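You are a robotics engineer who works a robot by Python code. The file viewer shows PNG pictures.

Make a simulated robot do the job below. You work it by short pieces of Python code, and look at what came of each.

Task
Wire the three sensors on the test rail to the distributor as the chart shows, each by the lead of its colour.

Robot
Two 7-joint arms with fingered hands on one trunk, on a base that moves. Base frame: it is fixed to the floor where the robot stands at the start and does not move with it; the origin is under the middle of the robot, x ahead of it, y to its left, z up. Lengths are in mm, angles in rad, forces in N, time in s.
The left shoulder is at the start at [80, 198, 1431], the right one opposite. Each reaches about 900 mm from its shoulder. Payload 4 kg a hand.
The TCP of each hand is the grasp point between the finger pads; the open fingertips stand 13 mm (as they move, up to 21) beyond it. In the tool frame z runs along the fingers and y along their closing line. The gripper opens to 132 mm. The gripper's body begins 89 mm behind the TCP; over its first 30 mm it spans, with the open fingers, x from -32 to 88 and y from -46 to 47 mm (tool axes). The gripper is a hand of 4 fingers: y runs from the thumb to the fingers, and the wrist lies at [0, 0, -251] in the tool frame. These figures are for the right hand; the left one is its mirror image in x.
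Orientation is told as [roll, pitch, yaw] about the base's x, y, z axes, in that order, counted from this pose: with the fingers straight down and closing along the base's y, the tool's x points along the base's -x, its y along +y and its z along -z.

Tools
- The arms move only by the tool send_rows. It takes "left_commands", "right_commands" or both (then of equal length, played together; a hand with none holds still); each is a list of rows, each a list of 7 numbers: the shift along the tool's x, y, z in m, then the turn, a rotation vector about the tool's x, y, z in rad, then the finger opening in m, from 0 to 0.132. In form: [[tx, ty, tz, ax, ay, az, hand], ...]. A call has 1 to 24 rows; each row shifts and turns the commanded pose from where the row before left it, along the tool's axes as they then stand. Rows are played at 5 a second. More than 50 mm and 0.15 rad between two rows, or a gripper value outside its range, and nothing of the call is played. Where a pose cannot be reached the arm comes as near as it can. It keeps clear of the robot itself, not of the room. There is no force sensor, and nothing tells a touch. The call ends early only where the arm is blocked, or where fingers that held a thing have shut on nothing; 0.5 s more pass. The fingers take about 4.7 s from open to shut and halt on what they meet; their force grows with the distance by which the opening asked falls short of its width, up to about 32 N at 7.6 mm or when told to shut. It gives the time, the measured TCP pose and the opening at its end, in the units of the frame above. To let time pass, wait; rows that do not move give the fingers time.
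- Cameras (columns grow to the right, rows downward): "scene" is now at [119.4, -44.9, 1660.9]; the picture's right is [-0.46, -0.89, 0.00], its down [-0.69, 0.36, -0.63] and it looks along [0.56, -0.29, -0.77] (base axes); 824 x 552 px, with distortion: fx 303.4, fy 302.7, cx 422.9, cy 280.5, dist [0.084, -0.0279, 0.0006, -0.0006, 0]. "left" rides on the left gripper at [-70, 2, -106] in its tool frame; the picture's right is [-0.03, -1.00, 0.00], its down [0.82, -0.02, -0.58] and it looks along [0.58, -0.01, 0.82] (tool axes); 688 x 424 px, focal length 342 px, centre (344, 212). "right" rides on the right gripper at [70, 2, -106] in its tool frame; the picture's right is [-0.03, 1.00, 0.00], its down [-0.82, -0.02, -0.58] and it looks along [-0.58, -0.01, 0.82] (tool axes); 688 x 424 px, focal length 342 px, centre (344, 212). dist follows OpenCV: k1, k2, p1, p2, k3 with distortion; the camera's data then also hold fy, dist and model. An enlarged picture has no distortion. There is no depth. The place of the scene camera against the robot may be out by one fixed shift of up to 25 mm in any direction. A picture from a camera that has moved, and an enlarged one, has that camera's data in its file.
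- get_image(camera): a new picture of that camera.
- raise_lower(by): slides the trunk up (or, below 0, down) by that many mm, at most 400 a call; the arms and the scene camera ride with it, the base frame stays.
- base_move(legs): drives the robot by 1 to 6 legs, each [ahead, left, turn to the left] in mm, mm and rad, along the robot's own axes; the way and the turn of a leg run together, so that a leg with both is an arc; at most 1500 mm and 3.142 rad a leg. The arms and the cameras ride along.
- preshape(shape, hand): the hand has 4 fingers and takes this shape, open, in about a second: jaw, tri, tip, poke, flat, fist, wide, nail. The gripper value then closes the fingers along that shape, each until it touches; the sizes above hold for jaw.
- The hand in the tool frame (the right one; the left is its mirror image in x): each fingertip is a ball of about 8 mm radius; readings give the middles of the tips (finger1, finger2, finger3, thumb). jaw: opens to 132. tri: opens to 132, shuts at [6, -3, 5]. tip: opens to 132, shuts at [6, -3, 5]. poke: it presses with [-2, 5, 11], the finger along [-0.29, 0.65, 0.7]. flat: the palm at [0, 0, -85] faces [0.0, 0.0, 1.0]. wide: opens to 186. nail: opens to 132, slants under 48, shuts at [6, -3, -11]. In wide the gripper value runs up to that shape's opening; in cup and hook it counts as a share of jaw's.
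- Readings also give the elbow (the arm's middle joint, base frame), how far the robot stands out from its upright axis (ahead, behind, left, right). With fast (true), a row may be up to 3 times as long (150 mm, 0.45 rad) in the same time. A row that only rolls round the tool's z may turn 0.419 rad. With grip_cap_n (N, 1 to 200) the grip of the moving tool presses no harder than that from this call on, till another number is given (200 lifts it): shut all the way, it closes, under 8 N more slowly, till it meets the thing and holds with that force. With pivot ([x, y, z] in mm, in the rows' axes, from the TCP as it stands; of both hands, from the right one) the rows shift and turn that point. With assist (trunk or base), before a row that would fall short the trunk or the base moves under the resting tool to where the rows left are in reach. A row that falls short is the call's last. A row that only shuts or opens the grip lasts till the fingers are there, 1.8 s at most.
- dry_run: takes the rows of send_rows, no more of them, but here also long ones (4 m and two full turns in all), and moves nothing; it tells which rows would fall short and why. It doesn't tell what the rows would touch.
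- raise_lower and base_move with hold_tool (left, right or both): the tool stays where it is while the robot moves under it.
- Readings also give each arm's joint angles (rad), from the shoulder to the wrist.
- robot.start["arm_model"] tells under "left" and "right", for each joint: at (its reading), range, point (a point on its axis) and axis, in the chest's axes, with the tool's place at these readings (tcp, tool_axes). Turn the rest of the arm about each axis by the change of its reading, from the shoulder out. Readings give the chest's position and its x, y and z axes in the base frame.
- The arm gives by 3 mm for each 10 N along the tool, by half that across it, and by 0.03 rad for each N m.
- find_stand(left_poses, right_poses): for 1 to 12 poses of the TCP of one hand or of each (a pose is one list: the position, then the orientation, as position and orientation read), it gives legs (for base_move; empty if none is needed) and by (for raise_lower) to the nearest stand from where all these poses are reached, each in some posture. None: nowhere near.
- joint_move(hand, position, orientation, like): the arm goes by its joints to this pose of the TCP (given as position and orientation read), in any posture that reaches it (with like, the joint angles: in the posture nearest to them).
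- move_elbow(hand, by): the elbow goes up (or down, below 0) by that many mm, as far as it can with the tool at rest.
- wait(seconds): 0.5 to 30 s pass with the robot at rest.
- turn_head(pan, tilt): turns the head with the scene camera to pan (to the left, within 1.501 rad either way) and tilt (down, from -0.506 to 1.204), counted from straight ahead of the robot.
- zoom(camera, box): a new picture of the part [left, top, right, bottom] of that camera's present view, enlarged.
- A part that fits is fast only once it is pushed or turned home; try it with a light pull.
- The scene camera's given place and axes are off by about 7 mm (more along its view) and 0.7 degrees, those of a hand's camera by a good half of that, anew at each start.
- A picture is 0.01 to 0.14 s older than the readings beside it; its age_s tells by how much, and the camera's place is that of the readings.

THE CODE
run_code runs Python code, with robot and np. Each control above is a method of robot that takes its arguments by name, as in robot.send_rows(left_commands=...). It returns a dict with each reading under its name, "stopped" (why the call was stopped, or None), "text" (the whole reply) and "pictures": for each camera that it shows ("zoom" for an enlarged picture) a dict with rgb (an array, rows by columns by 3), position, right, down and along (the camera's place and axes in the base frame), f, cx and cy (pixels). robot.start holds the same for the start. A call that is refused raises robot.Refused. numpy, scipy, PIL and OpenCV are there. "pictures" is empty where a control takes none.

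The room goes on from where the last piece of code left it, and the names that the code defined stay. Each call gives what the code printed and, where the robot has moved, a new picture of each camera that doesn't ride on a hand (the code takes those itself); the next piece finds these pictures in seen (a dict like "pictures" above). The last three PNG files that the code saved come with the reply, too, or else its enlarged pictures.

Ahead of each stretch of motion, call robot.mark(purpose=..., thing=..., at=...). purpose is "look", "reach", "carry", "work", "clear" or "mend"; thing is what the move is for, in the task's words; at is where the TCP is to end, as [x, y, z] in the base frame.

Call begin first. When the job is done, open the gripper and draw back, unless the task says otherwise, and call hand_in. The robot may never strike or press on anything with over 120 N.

Request:
begin()

```text
The code runs in /workdir/runs/start0.
time: 0.0
left_position: [576.3, 324.0, 996.3]
left_orientation: [0.0, 0.001, 0.0]
left_width: 131.9
left_shape: jaw
left_fingertips: [[-18.7, 73.8, 4.4], [17.6, 74.3, 5.7], [17.9, -73.4, 4.3], [-18.0, -74.0, 5.5]]
left_joint angles: [0.251, 0.691, -0.229, 1.497, 1.035, -2.564, 2.356]
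left_elbow: [286.7, 251.4, 1167.0]
right_position: [249.4, -385.3, 998.3]
right_orientation: [0.0, 0.001, -0.001]
right_width: 131.9
right_shape: jaw
right_fingertips: [[18.6, 73.8, 5.2], [-18.6, 73.8, 5.0], [-17.5, -74.2, 4.5], [17.7, -73.9, 5.2]]
right_joint angles: [0.845, -0.75, 0.986, 1.775, 2.004, 2.688, -0.414]
right_elbow: [53.6, -166.9, 1151.1]
trunk travel left (down, up): [-840.0, 0.0]
robot x, y, heading: [1.1, 1.5, 0.003]
stands out: [671.0, 275.0, 408.0, 468.0]
chest position: [3.1, 0.5, 1430.4]
chest axes: [[1.0, 0.0, -0.0018], [0.0, 1.0, -0.0002], [0.0018, 0.0002, 1.0]]
head pan, tilt: [-0.482, 0.883]
at 0 s; pictures: scene
```

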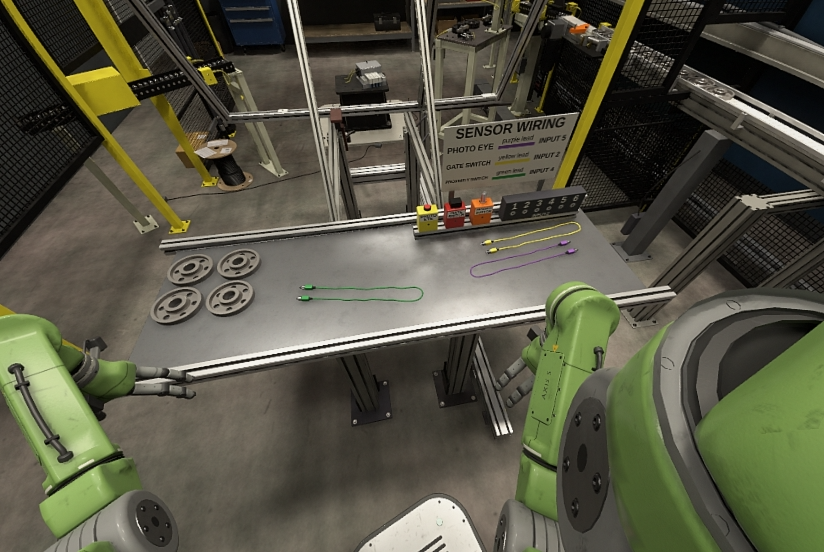

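```python
import pickle, json
from PIL import Image
print(robot.start.keys())
print(robot.start['text'])
print(robot.start['arm_model'])
for k,v in robot.start['pictures'].items():
    print(k,{a:b for a,b in v.items() if a!='rgb'})
Z={}
def zoom(cam,box,name):
    r=robot.zoom(camera=cam,box=box)
    p=r['pictures']['zoom']; Z[name]=p
    Image.fromarray(p['rgb']).save(name+'.png')
    print(name,p['rgb'].shape,{a:b for a,b in p.items() if a!='rgb'})
    return p
zoom('scene',[430,105,590,205],'z1')
zoom('scene',[405,170,595,290],'z2')
zoom('scene',[280,240,440,340],'z3')
```

```text
dict_keys(['stopped', 'text', 'time', 'left_position', 'left_orientation', 'left_width', 'left_shape', 'left_fingertips', 'left_joint angles', 'left_elbow', 'right_position', 'right_orientation', 'right_width', 'right_shape', 'right_fingertips', 'right_joint angles', 'right_elbow', 'trunk travel left (down, up)', 'robot x, y, heading', 'stands out', 'chest position', 'chest axes', 'head pan, tilt', 'pictures', 'arm_model'])
time: 0.0
left_position: [576.3, 324.0, 996.3]
left_orientation: [0.0, 0.001, 0.0]
left_width: 131.9
left_shape: jaw
left_fingertips: [[-18.7, 73.8, 4.4], [17.6, 74.3, 5.7], [17.9, -73.4, 4.3], [-18.0, -74.0, 5.5]]
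left_joint angles: [0.251, 0.691, -0.229, 1.497, 1.035, -2.564, 2.356]
left_elbow: [286.7, 251.4, 1167.0]
right_position: [249.4, -385.3, 998.3]
right_orientation: [0.0, 0.001, -0.001]
right_width: 131.9
right_shape: jaw
right_fingertips: [[18.6, 73.8, 5.2], [-18.6, 73.8, 5.0], [-17.5, -74.2, 4.5], [17.7, -73.9, 5.2]]
right_joint angles: [0.845, -0.75, 0.986, 1.775, 2.004, 2.688, -0.414]
right_elbow: [53.6, -166.9, 1151.1]
trunk travel left (down, up): [-840.0, 0.0]
robot x, y, heading: [1.1, 1.5, 0.003]
stands out: [671.0, 275.0, 408.0, 468.0]
chest position: [3.1, 0.5, 1430.4]
chest axes: [[1.0, 0.0, -0.0018], [0.0, 1.0, -0.0002], [0.0018, 0.0002, 1.0]]
head pan, tilt: [-0.482, 0.883]
{'left': {'at': [0.25045, 0.69045, -0.22829, 1.49767, 1.03533, -2.56476, 2.3555], 'range': [[-1.8675, 1.8675], [-1.15192, 2.16421], [-0.45379, 1.65806], [0.03491, 2.56563], [-2.86234, 2.86234], [-2.86234, 2.86234], [-3.00197, 3.00197]], 'point': [[77.2, 197.3, 100.4], [77.4, 197.3, 0.3], [181.2, 223.8, -129.0], [285.3, 250.4, -263.0], [386.0, 276.2, -259.1], [571.9, 323.8, -180.1], [572.1, 323.8, -250.1]], 'axis': [[-0.0018, -0.0002, 1.0], [0.2479, -0.9688, 0.0003], [0.2479, -0.9688, 0.0003], [0.2479, -0.9688, 0.0003], [-0.8957, -0.2293, -0.381], [-0.6134, -0.6129, 0.4981], [-0.0029, -0.0005, 1.0]], 'slides': [False, False, False, False, False, False, False], 'tcp': [572.6, 323.9, -431.4], 'tool_axes': [[-1.0, 0.0001, -0.0029], [0.0001, 1.0, 0.0004], [0.0029, 0.0005, -1.0]]}, 'right': {'at': [0.84526, -0.75049, 0.98541, 1.77448, 2.00346, 2.68851, -0.41312], 'range': [[-1.8675, 1.8675], [-1.15192, 2.16421], [-0.45379, 1.65806], [0.03491, 2.56563], [-2.86234, 2.86234], [-2.86234, 2.86234], [-3.00197, 3.00197]], 'point': [[77.2, -197.8, 100.3], [77.4, -197.8, 0.2], [1.6, -112.1, -122.7], [51.1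, -167.5, -277.6], [119.9, -245.1, -268.6], [244.3, -385.6, -180.2], [244.5, -385.6, -250.2]], 'axis': [[0.0018, 0.0002, -1.0], [-0.7481, -0.6636, -0.0015], [-0.7481, -0.6636, -0.0015], [-0.7481, -0.6636, -0.0015], [0.5999, -0.6773, 0.4258], [0.7946, -0.3476, -0.4978], [0.003, 0.0, -1.0]], 'slides': [False, False, False, False, False, False, False], 'tcp': [245.1, -385.6, -431.6], 'tool_axes': [[-1.0, 0.0001, -0.003], [0.0001, 1.0, 0.0], [0.003, 0.0, -1.0]]}}
scene {'position': array([ 119.4,  -44.9, 1660.9]), 'right': array([-0.4639, -0.8859,  0.001 ]), 'down': array([-0.6856,  0.3583, -0.6338]), 'along': array([ 0.5611, -0.2947, -0.7735]), 'f': 303.4, 'cx': 422.9, 'cy': 280.5, 'fy': 302.7, 'dist': array([ 0.084 , -0.0279,  0.0006, -0.0006,  0.    ]), 'model': 'radial', 'age_s': 0.043}
right {'position': array([ 178.7, -383.4, 1103.7]), 'right': array([0.0255, 0.9997, 0.0013]), 'down': array([ 0.8159, -0.0215,  0.5778]), 'along': array([ 0.5776, -0.0137, -0.8162]), 'f': 342.3, 'cx': 344.0, 'cy': 212.0, 'age_s': 0.05}
left {'position': array([ 646.4,  325.1, 1103. ]), 'right': array([ 0.024 , -0.9997, -0.0013]), 'down': array([-0.8152, -0.0202,  0.5787]), 'along': array([-0.5786, -0.0129, -0.8155]), 'f': 342.3, 'cx': 344.0, 'cy': 212.0, 'age_s': 0.038}
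z1 (549, 824, 3) {'position': array([ 119.4,  -44.9, 1660.9]), 'right': array([-0.4639, -0.8859,  0.001 ]), 'down': array([-0.6856,  0.3583, -0.6338]), 'along': array([ 0.5611, -0.2947, -0.7735]), 'f': 1602.0, 'cx': -37.2, 'cy': 923.7, 'age_s': 0.043}
z2 (549, 824, 3) {'position': array([ 119.4,  -44.9, 1660.9]), 'right': array([-0.4639, -0.8859,  0.001 ]), 'down': array([-0.6856,  0.3583, -0.6338]), 'along': array([ 0.5611, -0.2947, -0.7735]), 'f': 1342.8, 'cx': 78.9, 'cy': 496.1, 'age_s': 0.043}
z3 (549, 824, 3) {'position': array([ 119.4,  -44.9, 1660.9]), 'right': array([-0.4639, -0.8859,  0.001 ]), 'down': array([-0.6856,  0.3583, -0.6338]), 'along': array([ 0.5611, -0.2947, -0.7735]), 'f': 1587.2, 'cx': 734.3, 'cy': 225.1, 'age_s': 0.043}
at 0 s; pictures: z1.png, z2.png, z3.png
```

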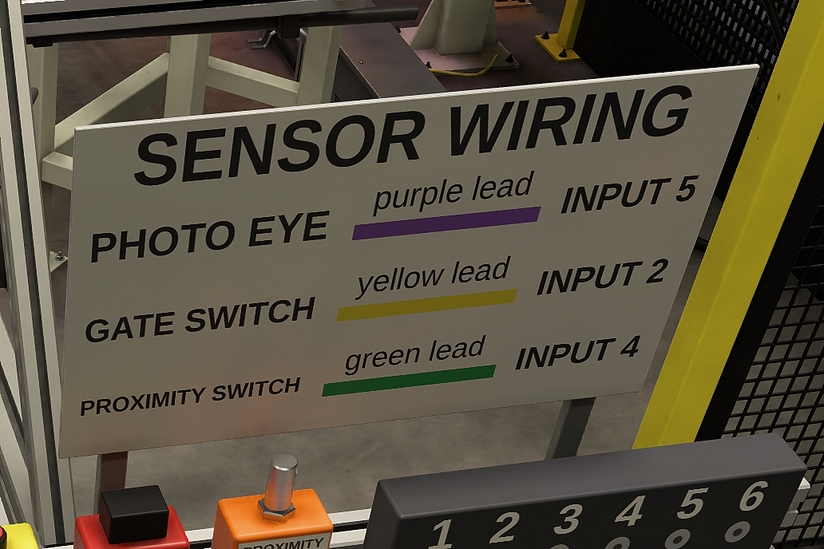

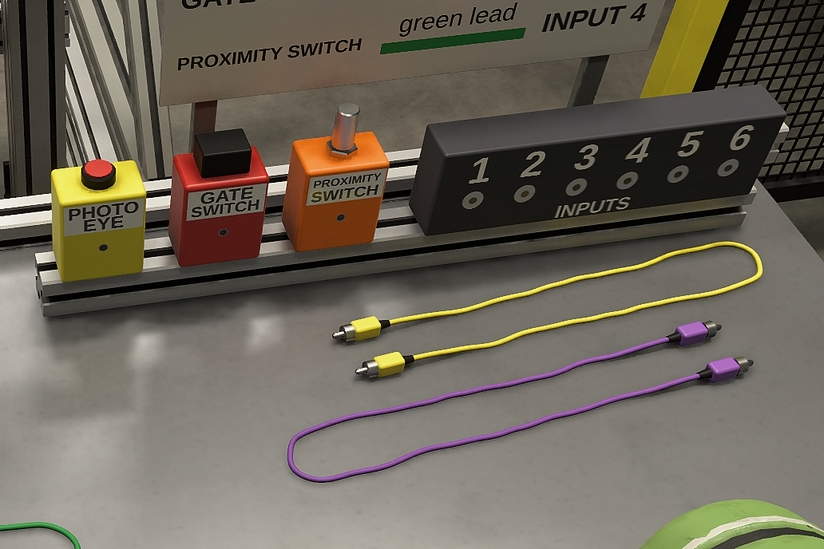

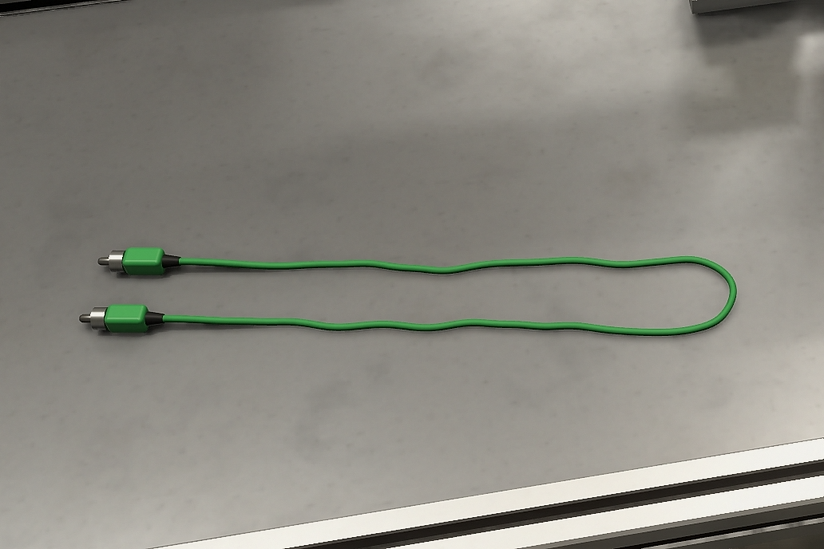

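```python
zoom('scene',[470,230,515,260],'z4')
zoom('scene',[412,190,502,240],'z5')
a=np.vstack([robot.start['pictures'][k]['rgb'] for k in ('left','right')])
Image.fromarray(a).save('hands.png')
```

```text
z4 (549, 824, 3) {'position': array([ 119.4,  -44.9, 1660.9]), 'right': array([-0.4639, -0.8859,  0.001 ]), 'down': array([-0.6856,  0.3583, -0.6338]), 'along': array([ 0.5611, -0.2947, -0.7735]), 'f': 4798.5, 'cx': -682.3, 'cy': 834.8, 'age_s': 0.043}
z5 (549, 824, 3) {'position': array([ 119.4,  -44.9, 1660.9]), 'right': array([-0.4639, -0.8859,  0.001 ]), 'down': array([-0.6856,  0.3583, -0.6338]), 'along': array([ 0.5611, -0.2947, -0.7735]), 'f': 2793.4, 'cx': 100.3, 'cy': 875.1, 'age_s': 0.043}
at 0 s; pictures: z4.png, z5.png, hands.png
```

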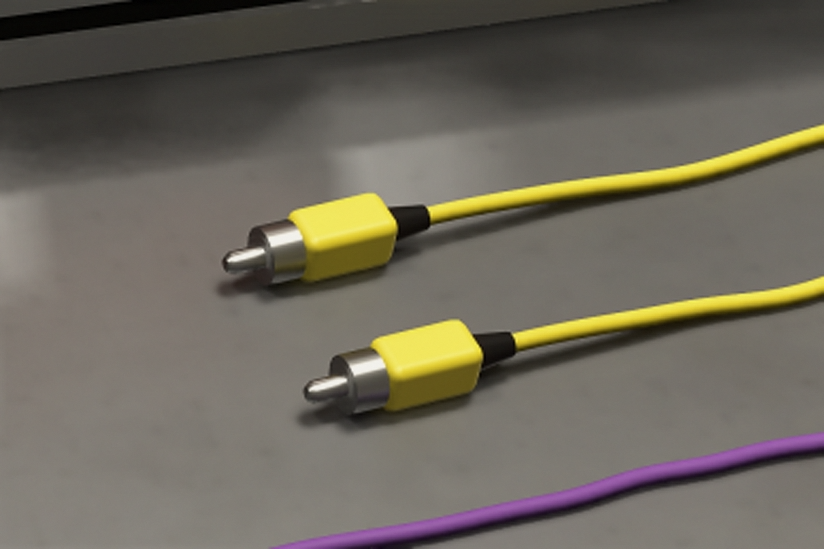

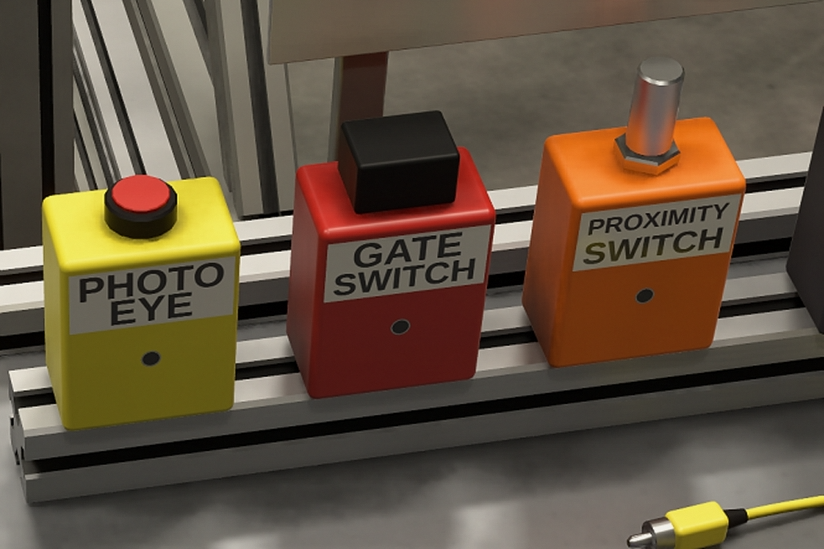

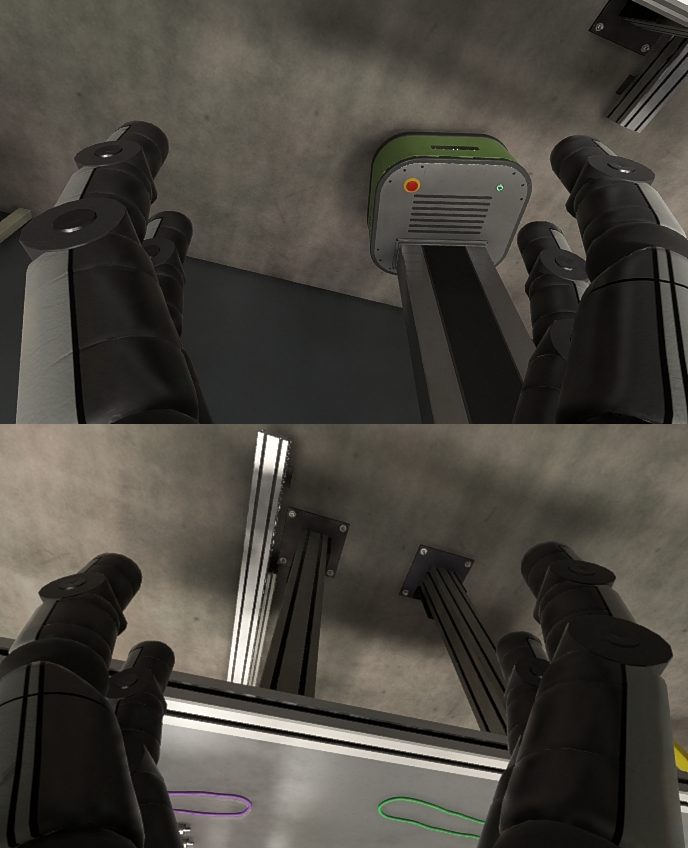

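```python
import cv2
from scipy.spatial.transform import Rotation as Rot
np.set_printoptions(precision=3,suppress=True,linewidth=150)
def ray(p,u,v):
    if 'dist' in p and p.get('dist') is not None:
        K=np.array([[p['f'],0,p['cx']],[0,p.get('fy',p['f']),p['cy']],[0,0,1.]])
        x,y=cv2.undistortPoints(np.array([[[u,v]]],float),K,np.array(p['dist'],float))[0,0]
    else:
        x=(u-p['cx'])/p['f']; y=(v-p['cy'])/p.get('fy',p['f'])
    d=np.array(p['right'])*x+np.array(p['down'])*y+np.array(p['along'])
    return np.array(p['position'],float),d/np.linalg.norm(d)
def proj(p,X):
    d=np.array(X,float)-p['position']
    c=np.array([d@p['right'],d@p['down'],d@p['along']])
    if p.get('dist') is not None:
        K=np.array([[p['f'],0,p['cx']],[0,p.get('fy',p['f']),p['cy']],[0,0,1.]])
        return cv2.projectPoints(c[None],np.zeros(3),np.zeros(3),K,np.array(p['dist'],float))[0][0,0]
    return np.array([p['cx']+p['f']*c[0]/c[2],p['cy']+p['f']*c[1]/c[2]])
def onz(p,u,v,z):
    o,d=ray(p,u,v); return o+d*(z-o[2])/d[2]
def tri(rays):
    A=np.zeros((3,3));b=np.zeros(3)
    for o,d in rays:
        M=np.eye(3)-np.outer(d,d);A+=M;b+=M@o
    X=np.linalg.solve(A,b)
    return X,[float(np.linalg.norm(np.cross(X-o,d))) for o,d in rays]
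zoom('right',[150,340,280,424],'r1')
zoom('right',[365,340,495,424],'r2')
R0=robot.start['pictures']['right']
print(tri([ray(R0,251,381),ray(Z['z2'],290,460)]))
print(tri([ray(R0,379,382),ray(Z['z3'],735,292)]))
```

```text
r1 (424, 688, 3) {'position': array([ 178.7, -383.4, 1103.7]), 'right': array([0.025, 1.   , 0.001]), 'down': array([ 0.816, -0.021,  0.578]), 'along': array([ 0.578, -0.014, -0.816]), 'f': 1727.8, 'cx': 995.1, 'cy': -646.1, 'age_s': 0.05}
r2 (424, 688, 3) {'position': array([ 178.7, -383.4, 1103.7]), 'right': array([0.025, 1.   , 0.001]), 'down': array([ 0.816, -0.021,  0.578]), 'along': array([ 0.578, -0.014, -0.816]), 'f': 1727.8, 'cx': -90.1, 'cy': -646.1, 'age_s': 0.05}
(array([ 675.326, -533.02 ,  831.831]), [1.5840621073235637, 1.5840621073238383])
(array([ 672.56 , -339.628,  834.616]), [5.7638282652546575, 5.763828265254476])
at 0 s; pictures: r1.png, r2.png
```

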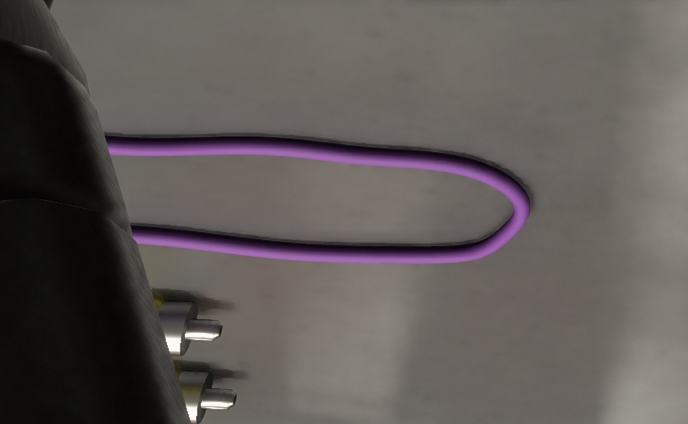

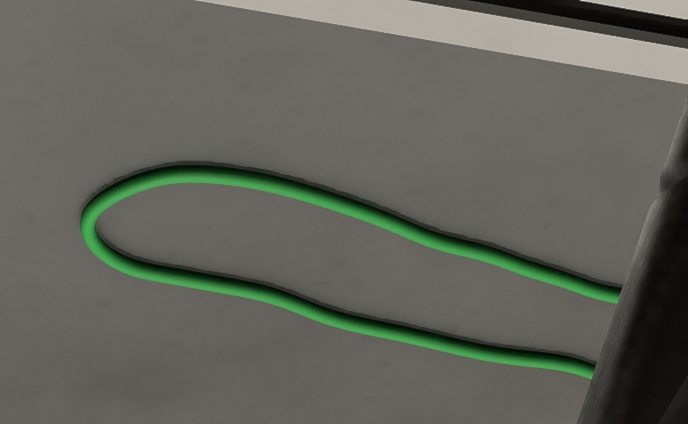

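```python
print(tri([ray(Z['r1'],222,329),ray(Z['z4'],305,391)]))
print(tri([ray(Z['r1'],237,398),ray(Z['z4'],224,263)]))
S0=robot.start['pictures']['scene']
zt=830
for n,(u,v) in dict(frontL=(190,379),frontR=(675,297),frontinL=(170,366),frontinR=(668,287),backL=(160,249),backR=(583,207)).items():
    print(n,onz(S0,u,v,zt))
for n,(p,u,v) in dict(y1tip=('z2',333,337),y1=('z2',366,328),y1boot=('z2',390,323),y2tip=('z2',355,373),y2=('z2',390,364),p1tip=('z2',721,326),p1=('z2',692,333),p2tip=('z2',753,362),p2=('z2',723,370),g1tip=('z3',98,261),g1=('z3',143,261),g2tip=('z3',80,318),g2=('z3',126,318)).items():
    print(n,onz(Z[p],u,v,zt+8))
for n,(p,u,v) in dict(railL=('z2',46,317),railR=('z2',742,225),yloop=('z2',762,268)).items():
    print(n,onz(Z[p],u,v,zt))
zoom('scene',[495,180,595,230],'z6')
zoom('scene',[548,232,593,262],'z7')
zoom('scene',[520,240,690,340],'z8')
```

```text
(array([ 727.398, -633.806,  840.335]), [2.660257461539898, 2.660257461540261])
(array([ 773.006, -641.865,  840.221]), [2.769935831115341, 2.769935831115505])
frontL [708.291 355.556 830.   ]
frontR [  279.434 -1058.955   830.   ]
frontinL [774.933 400.845 830.   ]
frontinR [  316.722 -1077.281   830.   ]
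backL [1304.118  426.248  830.   ]
backR [  766.27  -1161.891   830.   ]
y1tip [ 772.977 -639.837  838.   ]
y1 [ 768.931 -672.165  838.   ]
y1boot [ 764.336 -694.75   838.   ]
y2tip [ 727.57  -631.363  838.   ]
y2 [ 722.549 -664.397  838.   ]
p1tip [ 625.589 -952.108  838.   ]
p1 [ 630.79  -922.947  838.   ]
p2tip [ 579.356 -943.759  838.   ]
p2 [ 584.15  -913.685  838.   ]
g1tip [883.139  26.672 838.   ]
g1 [869.435   0.452 838.   ]
g2tip [842.05   47.912 838.   ]
g2 [828.433  21.863 838.   ]
railL [ 920.055 -431.755  830.   ]
railR [  725.377 -1081.21    830.   ]
yloop [  670.858 -1051.77    830.   ]
z6 (549, 824, 3) {'position': array([ 119.4,  -44.9, 1660.9]), 'right': array([-0.464, -0.886,  0.001]), 'down': array([-0.686,  0.358, -0.634]), 'along': array([ 0.561, -0.295, -0.773]), 'f': 2581.4, 'cx': -606.3, 'cy': 908.5, 'age_s': 0.043}
z7 (549, 824, 3) {'position': array([ 119.4,  -44.9, 1660.9]), 'right': array([-0.464, -0.886,  0.001]), 'down': array([-0.686,  0.358, -0.634]), 'along': array([ 0.561, -0.295, -0.773]), 'f': 4798.5, 'cx': -1880.0, 'cy': 797.7, 'age_s': 0.043}
z8 (549, 824, 3) {'position': array([ 119.4,  -44.9, 1660.9]), 'right': array([-0.464, -0.886,  0.001]), 'down': array([-0.686,  0.358, -0.634]), 'along': array([ 0.561, -0.295, -0.773]), 'f': 1564.7, 'cx': -495.4, 'cy': 226.3, 'age_s': 0.043}
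at 0 s; pictures: z6.png, z7.png, z8.png
```

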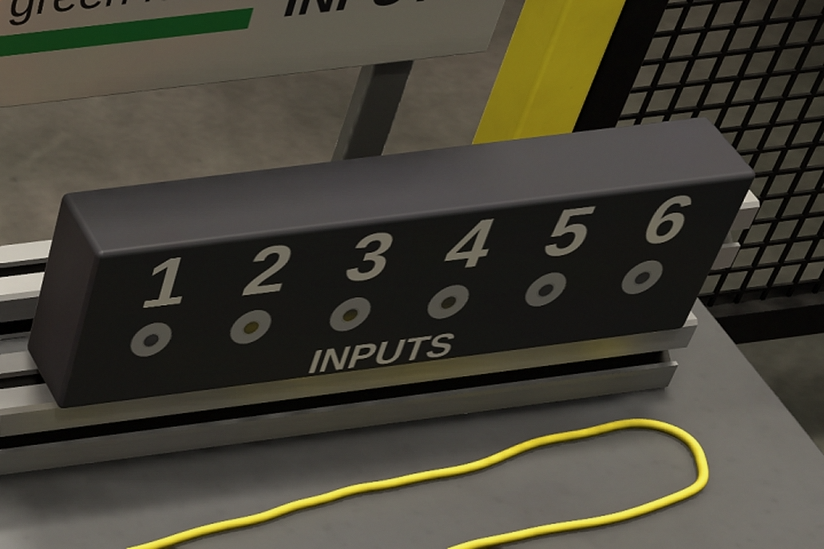

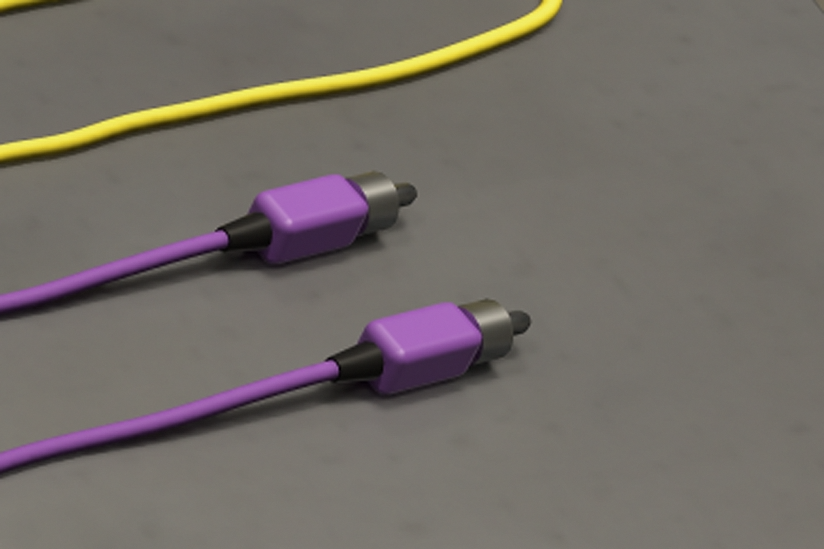

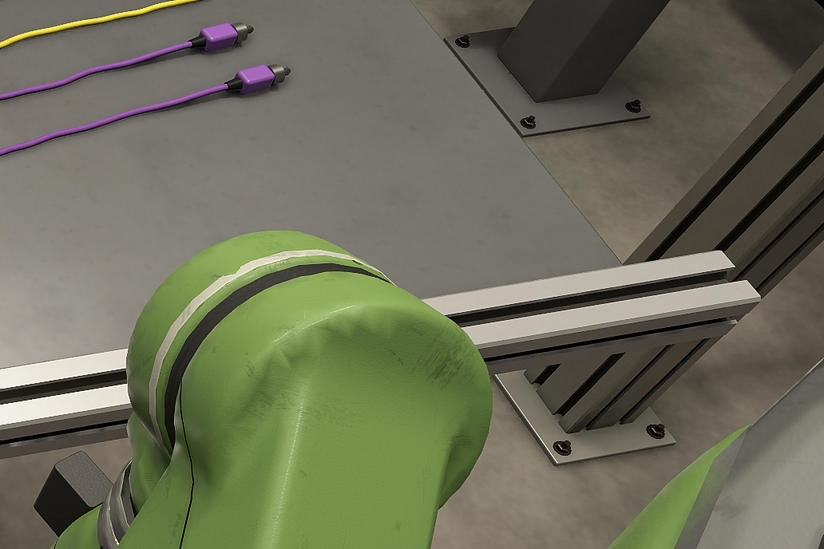

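```python
H=-0.292
Av=np.array([np.cos(H),np.sin(H),0]);Lv=np.array([-np.sin(H),np.cos(H),0]);Uv=np.array([0,0,1.])
RB=np.array([Av,Lv,Uv]).T
def tob(X): return RB.T@np.array(X,float)
def fromb(X): return RB@np.array(X,float)
def onA(p,u,v,A):
    o,d=ray(p,u,v); return o+d*(A-o@Av)/(d@Av)
for n,(u,v,z) in dict(foot1=(512,432,0),foot2=(497,436,0),foot0=(476,345,0),leg1=(352,425,0),leg1b=(390,418,0),leg2=(440,407,0),leg2b=(478,400,0),base=(440,493,250),base2=(380,530,250)).items():
    print(n,tob(onz(S0,u,v,z)),onz(S0,u,v,z))
print('foot tri',tob(tri([ray(S0,512,432),ray(R0,258,8)])[0]),tob(tri([ray(S0,497,436),ray(R0,281,10)])[0]))
L0=robot.start['pictures']['left']
for (u,v) in [(400,158),(510,170),(450,158),(398,245),(487,247)]:
    print(onz(L0,u,v,250),onz(L0,u,v,200))
for (u,v) in [(400,134),(490,140)]:
    print(onz(L0,u,v,30))
for n,(p,u,v) in dict(photo=('z5',151,358),gate=('z5',400,327),prox=('z5',645,296),i1=('z6',151,339),i2=('z6',251,326),i3=('z6',350,314),i4=('z6',448,301),i5=('z6',546,289),i6=('z6',642,277),botph=('z5',64,428),topph=('z5',60,262),botd=('z6',62,407),topd=('z6',101,256)).items():
    print(n,tob(onA(Z[p],u,v,1003)))
AM=robot.start['arm_model']
def fk(hand,q,allp=False):
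    m=AM[hand]; R=np.eye(3);t=np.zeros(3);pts=[]
    for i in range(7):
        a=np.array(m['axis'][i]);a=a/np.linalg.norm(a);p=np.array(m['point'][i])
        pts.append(R@p+t)
        Ri=Rot.from_rotvec(a*(q[i]-m['at'][i])).as_matrix()
        t=t+R@(p-Ri@p);R=R@Ri
    P=R@np.array(m['tcp'])+t;T=R@np.array(m['tool_axes']).T
    return (P,T,pts) if allp else (P,T)
print(fk('right',robot.start['right_joint angles']))
zoom('scene',[320,330,560,552],'z9')
```

```text
foot1 [ 429.189 -516.681    0.   ] [ 262.285 -618.36     0.   ]
foot2 [ 425.363 -437.909    0.   ] [ 281.297 -541.821    0.   ]
foot0 [ 911.322 -485.715    0.   ] [ 732.924 -727.495    0.   ]
leg1 [609.382 258.205   0.   ] [657.915  71.853   0.   ]
leg1b [603.793  68.312   0.   ] [ 597.899 -108.392    0.   ]
leg2 [ 606.729 -193.765    0.   ] [ 525.267 -360.221    0.   ]
leg2b [ 604.128 -399.254    0.   ] [ 463.622 -556.263    0.   ]
base [239.884 -97.181 250.   ] [ 201.754 -162.122  250.   ]
base2 [180.374 132.101 250.   ] [210.766  74.585 250.   ]
foot tri [ 433.903 -527.781  -34.328] [ 437.756 -470.921 -114.227]
[226.89  162.153 250.   ] [202.3   152.602 200.   ]
[ 197.431 -151.074  250.   ] [ 171.114 -178.986  200.   ]
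[230.274  24.884 250.   ] [205.882   7.287 200.   ]
[-87.043 131.406 250.   ] [-130.035  120.053  200.   ]
[ -88.327 -162.446  250.   ] [-131.395 -191.025  200.   ]
[206.011 130.508  30.   ]
[ 192.278 -172.68    30.   ]
photo [1003.    -199.494  904.215]
gate [1003.    -305.599  904.019]
prox [1003.    -412.309  904.094]
i1 [1003.    -534.504  905.502]
i2 [1003.    -583.491  905.75 ]
i3 [1003.    -632.614  905.475]
i4 [1003.    -681.508  905.878]
i5 [1003.    -731.085  905.677]
i6 [1003.    -780.08   905.628]
botph [1003.    -162.68   872.212]
topph [1003.    -161.869  959.122]
botd [1003.    -498.547  871.039]
topd [1003.    -498.662  956.724]
(array([ 245.51 , -385.931, -431.108]), array([[-1.   , -0.002,  0.004],
       [-0.002,  1.   , -0.001],
       [-0.004, -0.001, -1.   ]]))
z9 (549, 824, 3) {'position': array([ 119.4,  -44.9, 1660.9]), 'right': array([-0.464, -0.886,  0.001]), 'down': array([-0.686,  0.358, -0.634]), 'along': array([ 0.561, -0.295, -0.773]), 'f': 790.2, 'cx': 368.8, 'cy': -127.0, 'age_s': 0.043}
at 0 s; pictures: z9.png
```

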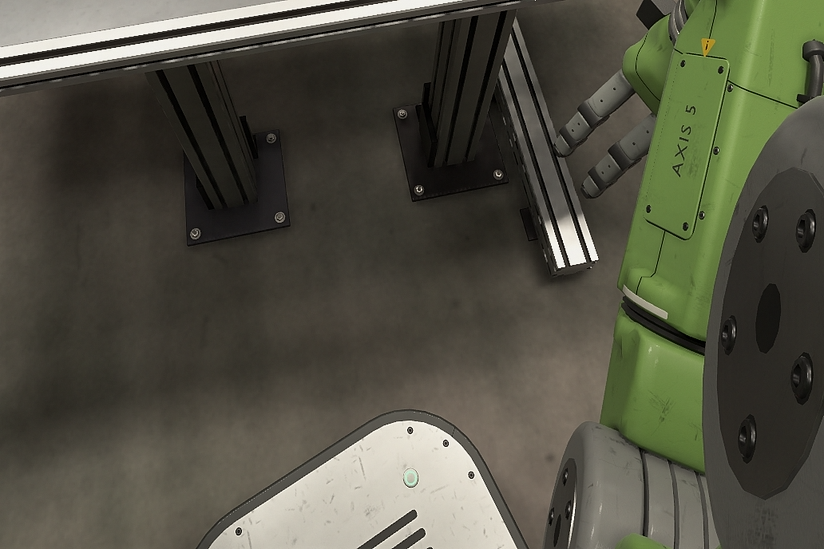

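```python
zoom('right',[200,0,400,200],'r3')
zoom('left',[340,115,570,290],'l1')
zoom('scene',[465,385,545,445],'z10')
```

```text
r3 (424, 688, 3) {'position': array([ 178.7, -383.4, 1103.7]), 'right': array([0.025, 1.   , 0.001]), 'down': array([ 0.816, -0.021,  0.578]), 'along': array([ 0.578, -0.014, -0.816]), 'f': 725.7, 'cx': 437.3, 'cy': 449.4, 'age_s': 0.05}
l1 (424, 688, 3) {'position': array([ 646.4,  325.1, 1103. ]), 'right': array([ 0.024, -1.   , -0.001]), 'down': array([-0.815, -0.02 ,  0.579]), 'along': array([-0.579, -0.013, -0.816]), 'f': 829.3, 'cx': 75.1, 'cy': 235.0, 'age_s': 0.038}
z10 (549, 824, 3) {'position': array([ 119.4,  -44.9, 1660.9]), 'right': array([-0.464, -0.886,  0.001]), 'down': array([-0.686,  0.358, -0.634]), 'along': array([ 0.561, -0.295, -0.773]), 'f': 2850.0, 'cx': -343.8, 'cy': -963.7, 'age_s': 0.043}
at 0 s; pictures: r3.png, l1.png, z10.png
```

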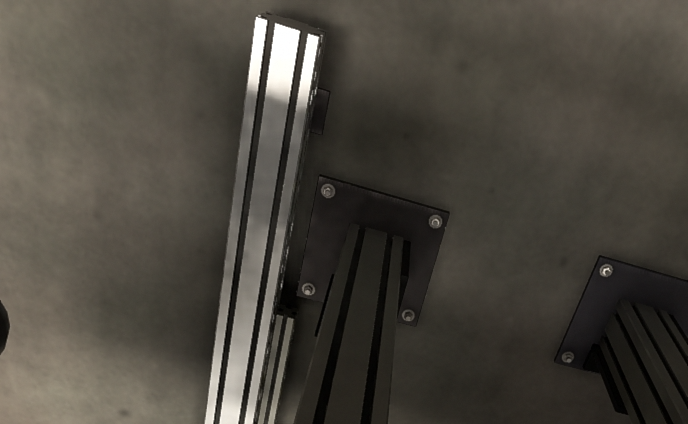

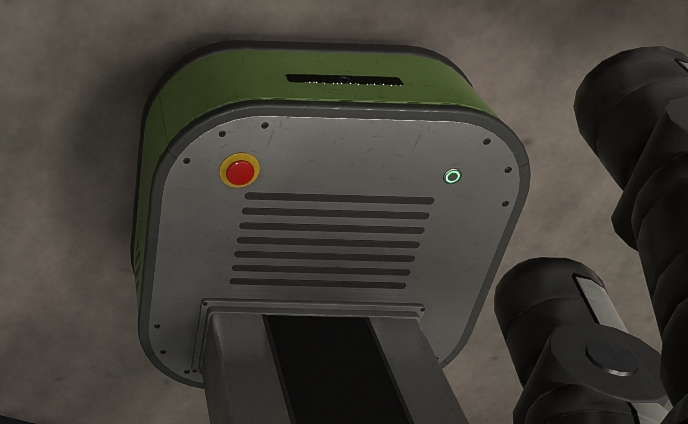

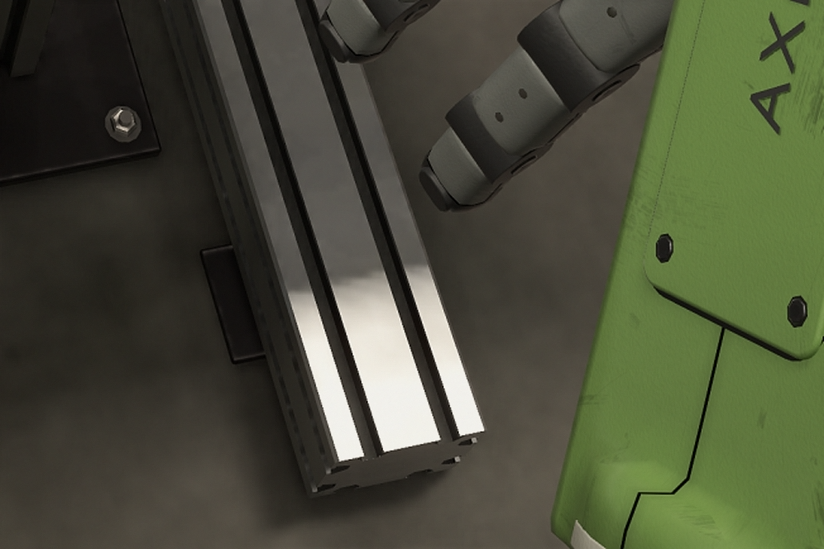

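```python
for a,b in [((484,431),(256,17)),((336,461),(320,36)),((123,124),(327,190))]:
    X,e=tri([ray(Z['z10'],*a),ray(Z['r3'],*b)]);print(tob(X),e, tob(onz(Z['r3'],*b,90)),tob(onz(Z['z10'],*a,90)))
X,e=tri([ray(Z['z9'],411,478),ray(Z['l1'],452,176)]);print('led',X,e)
for u,v in [(350,100),(530,175),(148,200),(138,320),(490,300)]:
    print(onz(Z['l1'],u,v,X[2]))
print(onz(Z['l1'],320,42,20),onz(Z['l1'],133,220,20))
from scipy.optimize import least_squares
R0T=np.diag([-1.,1,-1])
def ori2R(o): return Rot.from_euler('xyz',o).as_matrix()@R0T
def R2ori(R): return Rot.from_matrix(R@R0T.T).as_euler('xyz')
def Rz(a): return Rot.from_euler('z',a).as_matrix()
def ik(hand,P,R,stand,q0=None,n=6,seed=0):
    # stand: A,L,heading(bench),chest z
    c=fromb([stand[0],stand[1],stand[3]]);Rc=Rz(H+stand[2])
    Pc=Rc.T@(P-c);Tc=Rc.T@R
    rg=np.array(AM[hand]['range']);mid=rg.mean(1);hw=(rg[:,1]-rg[:,0])/2
    def f(q):
        p,t=fk(hand,q)
        return np.r_[(p-Pc),300*Rot.from_matrix(t@Tc.T).as_rotvec(),1.0*((q-mid)/hw)**3]
    rs=np.random.RandomState(seed);out=[]
    for k in range(n):
        s=np.array(q0 if q0 is not None else AM[hand]['at']) if k==0 else mid+hw*rs.uniform(-.8,.8,7)
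        r=least_squares(f,np.clip(s,rg[:,0]+1e-3,rg[:,1]-1e-3),bounds=(rg[:,0],rg[:,1]),max_nfev=60)
        out.append((np.linalg.norm(r.fun[:6]),r.x))
    return out
def HO(yaw,tilt): return [0,-tilt,H+yaw]
print(ori2R(HO(0,0.5)))
poses=dict(y1=([930,-423,840],1.74),y2=([883,-429,840],1.72),p1=([869,-703,840],-1.45),p2=([822,-708,840],-1.44),g1=([833,250,840],1.38),
 photo=([978,-200,905],0),gate=([978,-305,905],0),prox=([978,-412,905],0),i2=([978,-583,905],0),i5=([978,-731,905],0))
import time
t=time.time()
for st in [(320,-150,0,1300)]:
  for k,(P,y) in poses.items():
    o=ik('right',fromb(P),ori2R(HO(y,0.45)),st,n=3)
    print(k,[(round(e,1),q.round(2)) for e,q in o])
print(time.time()-t)
```

```text
[ 426.525 -519.994    4.542] [0.4862290411815842, 0.486229041181612] [ 415.67  -503.954   90.   ] [ 410.652 -493.77    90.   ]
[ 424.951 -434.289   15.793] [0.019594849228073752, 0.019594849228093028] [ 415.149 -426.208   90.   ] [ 411.541 -415.083   90.   ]
[ 646.23  -396.898  -83.15 ] [1.4024805935424693, 1.4024805935424216] [ 594.27  -385.168   90.   ] [ 593.393 -358.174   90.   ]
led [ 137.828 -127.451  256.779] [9.052067425086145, 9.052067425086252]
[239.215   8.05  256.779]
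[ 146.945 -226.971  256.779]
[100.325 224.438 256.779]
[-92.461 223.508 256.779]
[ -45.786 -239.896  256.779]
[211.412 -20.594  20.   ] [-90.643 217.159  20.   ]
[[-0.84   0.288  0.459]
 [ 0.253  0.958 -0.138]
 [-0.479 -0.    -0.878]]
y1 [(np.float64(0.0), array([ 0.32,  0.83,  0.05,  0.67,  2.77,  2.2 , -1.23])), (np.float64(92.7), array([ 0.37,  1.41, -0.45,  0.03, -2.86,  1.4 , -1.21])), (np.float64(92.7), array([ 0.37,  1.41, -0.45,  0.03, -2.86,  1.4 , -1.21]))]
y2 [(np.float64(0.0), array([ 0.36,  0.5 ,  0.33,  0.85,  2.62,  2.43, -1.35])), (np.float64(108.1), array([ 0.42,  1.37, -0.45,  0.03, -2.86,  1.44, -1.27])), (np.float64(108.1), array([ 0.42,  1.37, -0.45,  0.03, -2.86,  1.44, -1.27]))]
p1 [(np.float64(0.0), array([0.49, 0.49, 0.21, 1.06, 2.22, 1.8 , 1.95])), (np.float64(0.0), array([0.49, 0.49, 0.21, 1.06, 2.22, 1.8 , 1.95])), (np.float64(553.0), array([ 1.87,  0.72,  1.66,  2.57, -1.62,  2.49,  3.  ]))]
p2 [(np.float64(0.0), array([0.55, 0.33, 0.24, 1.26, 2.2 , 1.87, 1.82])), (np.float64(0.0), array([0.55, 0.33, 0.24, 1.26, 2.2 , 1.87, 1.82])), (np.float64(527.0), array([ 1.87,  0.74,  1.66,  2.57, -1.6 ,  2.51,  3.  ]))]
g1 [(np.float64(53.9), array([-0.93,  1.07, -0.21,  0.66,  2.86,  1.28,  0.77])), (np.float64(49.1), array([-0.84,  1.38, -0.3 ,  0.03, -2.86,  0.78,  0.51])), (np.float64(469.3), array([ 1.87,  2.16,  1.66,  1.71, -1.3 ,  0.27,  2.62]))]
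photo [(np.float64(0.0), array([-0.3 ,  0.43,  0.23,  1.34,  2.4 ,  1.91,  1.23])), (np.float64(0.0), array([-0.3 ,  0.43,  0.23,  1.34,  2.4 ,  1.91,  1.23])), (np.float64(427.9), array([ 1.87,  1.04,  1.66,  2.57, -1.26,  1.12,  3.  ]))]
gate [(np.float64(0.0), array([-0.09,  0.37,  0.22,  1.45,  2.47,  1.94,  1.02])), (np.float64(0.0), array([-0.09,  0.37,  0.22,  1.45,  2.47,  1.94,  1.02])), (np.float64(425.2), array([ 1.87,  1.12,  1.66,  2.57, -1.3 ,  1.2 ,  3.  ]))]
prox [(np.float64(0.0), array([0.14, 0.39, 0.19, 1.46, 2.57, 1.95, 0.82])), (np.float64(0.0), array([0.14, 0.39, 0.19, 1.46, 2.57, 1.95, 0.82])), (np.float64(440.8), array([ 1.87,  1.21,  1.66,  2.57, -1.33,  1.27,  3.  ]))]
i2 [(np.float64(0.0), array([0.46, 0.57, 0.14, 1.22, 2.75, 1.85, 0.55])), (np.float64(0.0), array([0.46, 0.57, 0.14, 1.22, 2.75, 1.85, 0.55])), (np.float64(90.4), array([ 0.58,  0.19,  1.22,  0.03, -2.86,  1.14,  0.43]))]
i5 [(np.float64(19.3), array([ 0.66,  1.02, -0.21,  0.93,  2.86,  1.66,  0.42])), (np.float64(19.3), array([ 0.66,  1.02, -0.21,  0.93,  2.86,  1.66,  0.42])), (np.float64(35.4), array([ 0.72,  1.58, -0.45,  0.03, -2.86,  0.97,  0.28]))]
1.4296958446502686
at 0 s; pictures: none, as the robot has not moved
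```

```python
def HR(yaw,tilt=0,roll=0):
    # yaw: heading of plug axis in bench frame; roll about plug axis (+: fingers point left); tilt: fingers forward
    return Rz(H+yaw)@Rot.from_euler('x',roll).as_matrix()@Rot.from_euler('y',-tilt).as_matrix()@R0T
poses=dict(y1=([930,-441,845],1.74,0),y2=([883,-447,845],1.72,0),p1=([869,-685,845],-1.45,0),p2=([822,-690,845],-1.44,0),p2up=([822,-500,950],-0.7,0),
 photo=([960,-200,910],0,0),gate=([960,-305,910],0,0),gateb=([890,-305,920],0,0),prox=([960,-412,910],0,0),i2=([960,-583,910],0,0),i4=([960,-681,910],0,-0.25),i5=([960,-731,910],0,-0.4))
for st in [(340,-170,0,1330),(340,-170,0,1280),(340,-170,0,1230)]:
  print(st)
  for k,(P,y,r) in poses.items():
    o=ik('right',fromb(P),HR(y,0.03,r),st,n=1)
    print(k,[(round(float(e),1),q.round(2)) for e,q in o])
for st in [(340,-20,0,1280),(340,50,0,1280),(340,100,0,1280)]:
  for k,(P,y,r) in dict(g1=([830,232,845],1.38,0),g2=([784,241,845],1.38,0)).items():
    o=ik('right',fromb(P),HR(y,0.03,r),st,n=1)
    print(st,k,[(round(float(e),1),q.round(2)) for e,q in o])
```

```text
(340, -170, 0, 1330)
y1 [(0.0, array([ 0.16,  0.43,  0.33,  0.97,  2.41,  2.17, -1.08]))]
y2 [(0.0, array([ 0.18,  0.11,  0.73,  0.91,  2.4 ,  2.19, -1.1 ]))]
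p1 [(0.0, array([0.6 , 0.6 , 0.18, 0.9 , 2.43, 2.04, 1.73]))]
p2 [(0.0, array([0.66, 0.41, 0.31, 1.04, 2.37, 2.16, 1.59]))]
p2up [(0.0, array([ 0.31, -0.24,  1.28,  0.93,  2.11,  2.54,  0.94]))]
photo [(0.0, array([-0.3 ,  0.61,  0.36,  0.82,  2.35,  2.21,  1.09]))]
gate [(0.0, array([-0.12,  0.44,  0.6 ,  0.78,  2.34,  2.23,  0.89]))]
gateb [(0.0, array([-0.13,  0.  ,  1.09,  0.77,  2.28,  2.32,  0.85]))]
prox [(0.0, array([0.08, 0.42, 0.61, 0.78, 2.35, 2.23, 0.69]))]
i2 [(0.0, array([0.38, 0.73, 0.22, 0.81, 2.4 , 2.16, 0.44]))]
i4 [(0.0, array([0.44, 0.84, 0.13, 0.72, 2.32, 1.89, 0.51]))]
i5 [(0.0, array([0.46, 0.9 , 0.08, 0.65, 2.28, 1.7 , 0.6 ]))]
(340, -170, 0, 1280)
y1 [(0.0, array([ 0.16,  0.31,  0.72,  0.75,  2.36,  2.26, -1.13]))]
y2 [(0.0, array([ 0.18,  0.03,  1.01,  0.76,  2.34,  2.29, -1.16]))]
p1 [(0.0, array([0.6 , 0.53, 0.4 , 0.86, 2.33, 2.22, 1.63]))]
p2 [(0.0, array([0.66, 0.27, 0.74, 0.79, 2.32, 2.24, 1.54]))]
p2up [(0.0, array([ 0.31, -0.23,  1.44,  0.84,  1.94,  2.74,  0.77]))]
photo [(0.0, array([-0.3 ,  0.56,  0.63,  0.67,  2.28,  2.32,  1.02]))]
gate [(0.0, array([-0.12,  0.4 ,  0.83,  0.64,  2.27,  2.34,  0.82]))]
gateb [(0.0, array([-0.13,  0.01,  1.23,  0.71,  2.17,  2.48,  0.73]))]
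prox [(0.0, array([0.08, 0.39, 0.84, 0.64, 2.27, 2.34, 0.62]))]
i2 [(0.0, array([0.38, 0.68, 0.46, 0.71, 2.31, 2.3 , 0.35]))]
i4 [(0.0, array([0.44, 0.82, 0.23, 0.77, 2.23, 2.07, 0.39]))]
i5 [(0.0, array([0.46, 0.87, 0.16, 0.74, 2.19, 1.89, 0.47]))]
(340, -170, 0, 1230)
y1 [(0.0, array([ 0.16,  0.28,  0.94,  0.63,  2.28,  2.37, -1.2 ]))]
y2 [(0.0, array([ 0.18,  0.02,  1.18,  0.69,  2.23,  2.44, -1.26]))]
p1 [(0.0, array([0.6 , 0.46, 0.7 , 0.69, 2.27, 2.31, 1.56]))]
p2 [(0.0, array([0.66, 0.24, 0.97, 0.66, 2.25, 2.34, 1.47]))]
p2up [(0.5, array([ 0.31, -0.21,  1.66,  0.64,  1.83,  2.86,  0.66]))]
photo [(0.0, array([-0.3 ,  0.57,  0.8 ,  0.56,  2.2 ,  2.43,  0.94]))]
gate [(0.0, array([-0.12,  0.43,  0.97,  0.54,  2.18,  2.46,  0.73]))]
gateb [(0.0, array([-0.13,  0.04,  1.35,  0.62,  2.03,  2.65,  0.59]))]
prox [(0.0, array([0.08, 0.41, 0.99, 0.54, 2.19, 2.47, 0.53]))]
i2 [(0.0, array([0.38, 0.68, 0.65, 0.59, 2.24, 2.41, 0.28]))]
i4 [(0.0, array([0.44, 0.81, 0.39, 0.7 , 2.14, 2.2 , 0.29]))]
i5 [(0.0, array([0.46, 0.87, 0.25, 0.76, 2.11, 2.04, 0.35]))]
(340, -20, 0, 1280) g1 [(0.0, array([-0.82,  0.96,  0.03,  0.61,  2.54,  1.92,  0.39]))]
(340, -20, 0, 1280) g2 [(0.0, array([-0.89,  0.77,  0.16,  0.78,  2.45,  2.08,  0.38]))]
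(340, 50, 0, 1280) g1 [(0.0, array([-0.74,  0.59,  0.32,  0.87,  2.39,  2.19,  0.16]))]
(340, 50, 0, 1280) g2 [(0.0, array([-0.81,  0.38,  0.6 ,  0.82,  2.37,  2.22,  0.21]))]
(340, 100, 0, 1280) g1 [(0.0, array([-0.67,  0.34,  0.65,  0.81,  2.37,  2.23,  0.07]))]
(340, 100, 0, 1280) g2 [(0.0, array([-0.74,  0.15,  0.87,  0.78,  2.36,  2.24,  0.13]))]
at 0 s; pictures: none, as the robot has not moved
```

```python
last=robot.start
def leg_to(A,L,hd):
    x,y,h=last['robot x, y, heading']
    T=fromb([A,L,0])[:2]-np.array([x,y]);th=H+hd-h
    d=Rz(-h)[:2,:2]@T
    if abs(th)<1e-4: return [float(d[0]),float(d[1]),0.0]
    V=np.array([[np.sin(th),-(1-np.cos(th))],[1-np.cos(th),np.sin(th)]])/th
    a=np.linalg.solve(V,d);return [float(a[0]),float(a[1]),float(th)]
lg=leg_to(335,-160,0);print(lg)
robot.mark(purpose='reach',thing='yellow lead',at=[float(v) for v in fromb([585,-545,998])])
last=robot.base_move(legs=[lg])
print(last['text'])
x,y,h=last['robot x, y, heading'];print(tob([x,y,0]),h-H)
```

```text
[308.09130979819963, -209.89921655901327, -0.295]
time: 7.6
left_position: [908.3, -85.4, 996.7]
left_orientation: [0.0, 0.002, -0.281]
left_width: 131.9
left_shape: jaw
left_fingertips: [[-18.7, 73.8, 4.4], [17.6, 74.3, 5.7], [17.9, -73.4, 4.3], [-18.0, -74.0, 5.5]]
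left_joint angles: [0.25, 0.693, -0.23, 1.501, 1.044, -2.574, 2.363]
left_elbow: [610.7, -75.9, 1168.4]
right_position: [398.1, -675.0, 997.9]
right_orientation: [0.001, 0.003, -0.282]
right_width: 131.9
right_shape: jaw
right_fingertips: [[18.6, 73.8, 5.2], [-18.6, 73.8, 5.0], [-17.5, -74.2, 4.5], [17.7, -73.9, 5.2]]
right_joint angles: [0.845, -0.663, 0.857, 1.862, 1.862, 2.843, -0.553]
right_elbow: [272.9, -416.8, 1139.9]
trunk travel left (down, up): [-839.0, 1.0]
robot x, y, heading: [265.1, -234.7, -0.275]
stands out: [671.0, 275.0, 407.0, 468.0]
chest position: [268.3, -237.3, 1429.8]
chest axes: [[0.9609, -0.277, -0.0019], [0.277, 0.9609, -0.0001], [0.0018, -0.0004, 1.0]]
head pan, tilt: [-0.482, 0.883]
stopped in leg 1: the robot was blocked (the scanner: something stands in the base's way); the commanded pose is now the measured one
[ 321.441 -148.451    0.   ] 0.01699999999999996
at 8 s; pictures: scene
```

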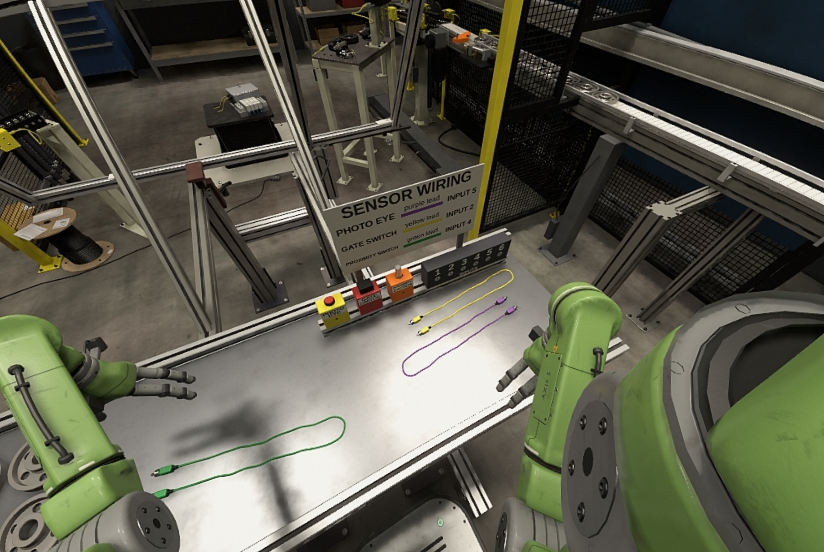

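```python
S1=seen['scene']
zoom('scene',[400,308,445,340],'a1')
zoom('scene',[315,270,420,335],'a2')
zoom('scene',[418,226,516,292],'a3')
```

```text
a1 (549, 824, 3) {'position': array([ 367.9, -313.2, 1659.9]), 'right': array([-0.691, -0.723,  0.001]), 'down': array([-0.559,  0.534, -0.634]), 'along': array([ 0.458, -0.439, -0.774]), 'f': 4798.5, 'cx': 418.3, 'cy': -413.4, 'age_s': 0.031}
a2 (549, 824, 3) {'position': array([ 367.9, -313.2, 1659.9]), 'right': array([-0.691, -0.723,  0.001]), 'down': array([-0.559,  0.534, -0.634]), 'along': array([ 0.458, -0.439, -0.774]), 'f': 2406.7, 'cx': 847.0, 'cy': 100.3, 'age_s': 0.031}
a3 (549, 824, 3) {'position': array([ 367.9, -313.2, 1659.9]), 'right': array([-0.691, -0.723,  0.001]), 'down': array([-0.559,  0.534, -0.634]), 'along': array([ 0.458, -0.439, -0.774]), 'f': 2522.5, 'cx': 48.3, 'cy': 453.2, 'age_s': 0.031}
at 8 s; pictures: a1.png, a2.png, a3.png
```

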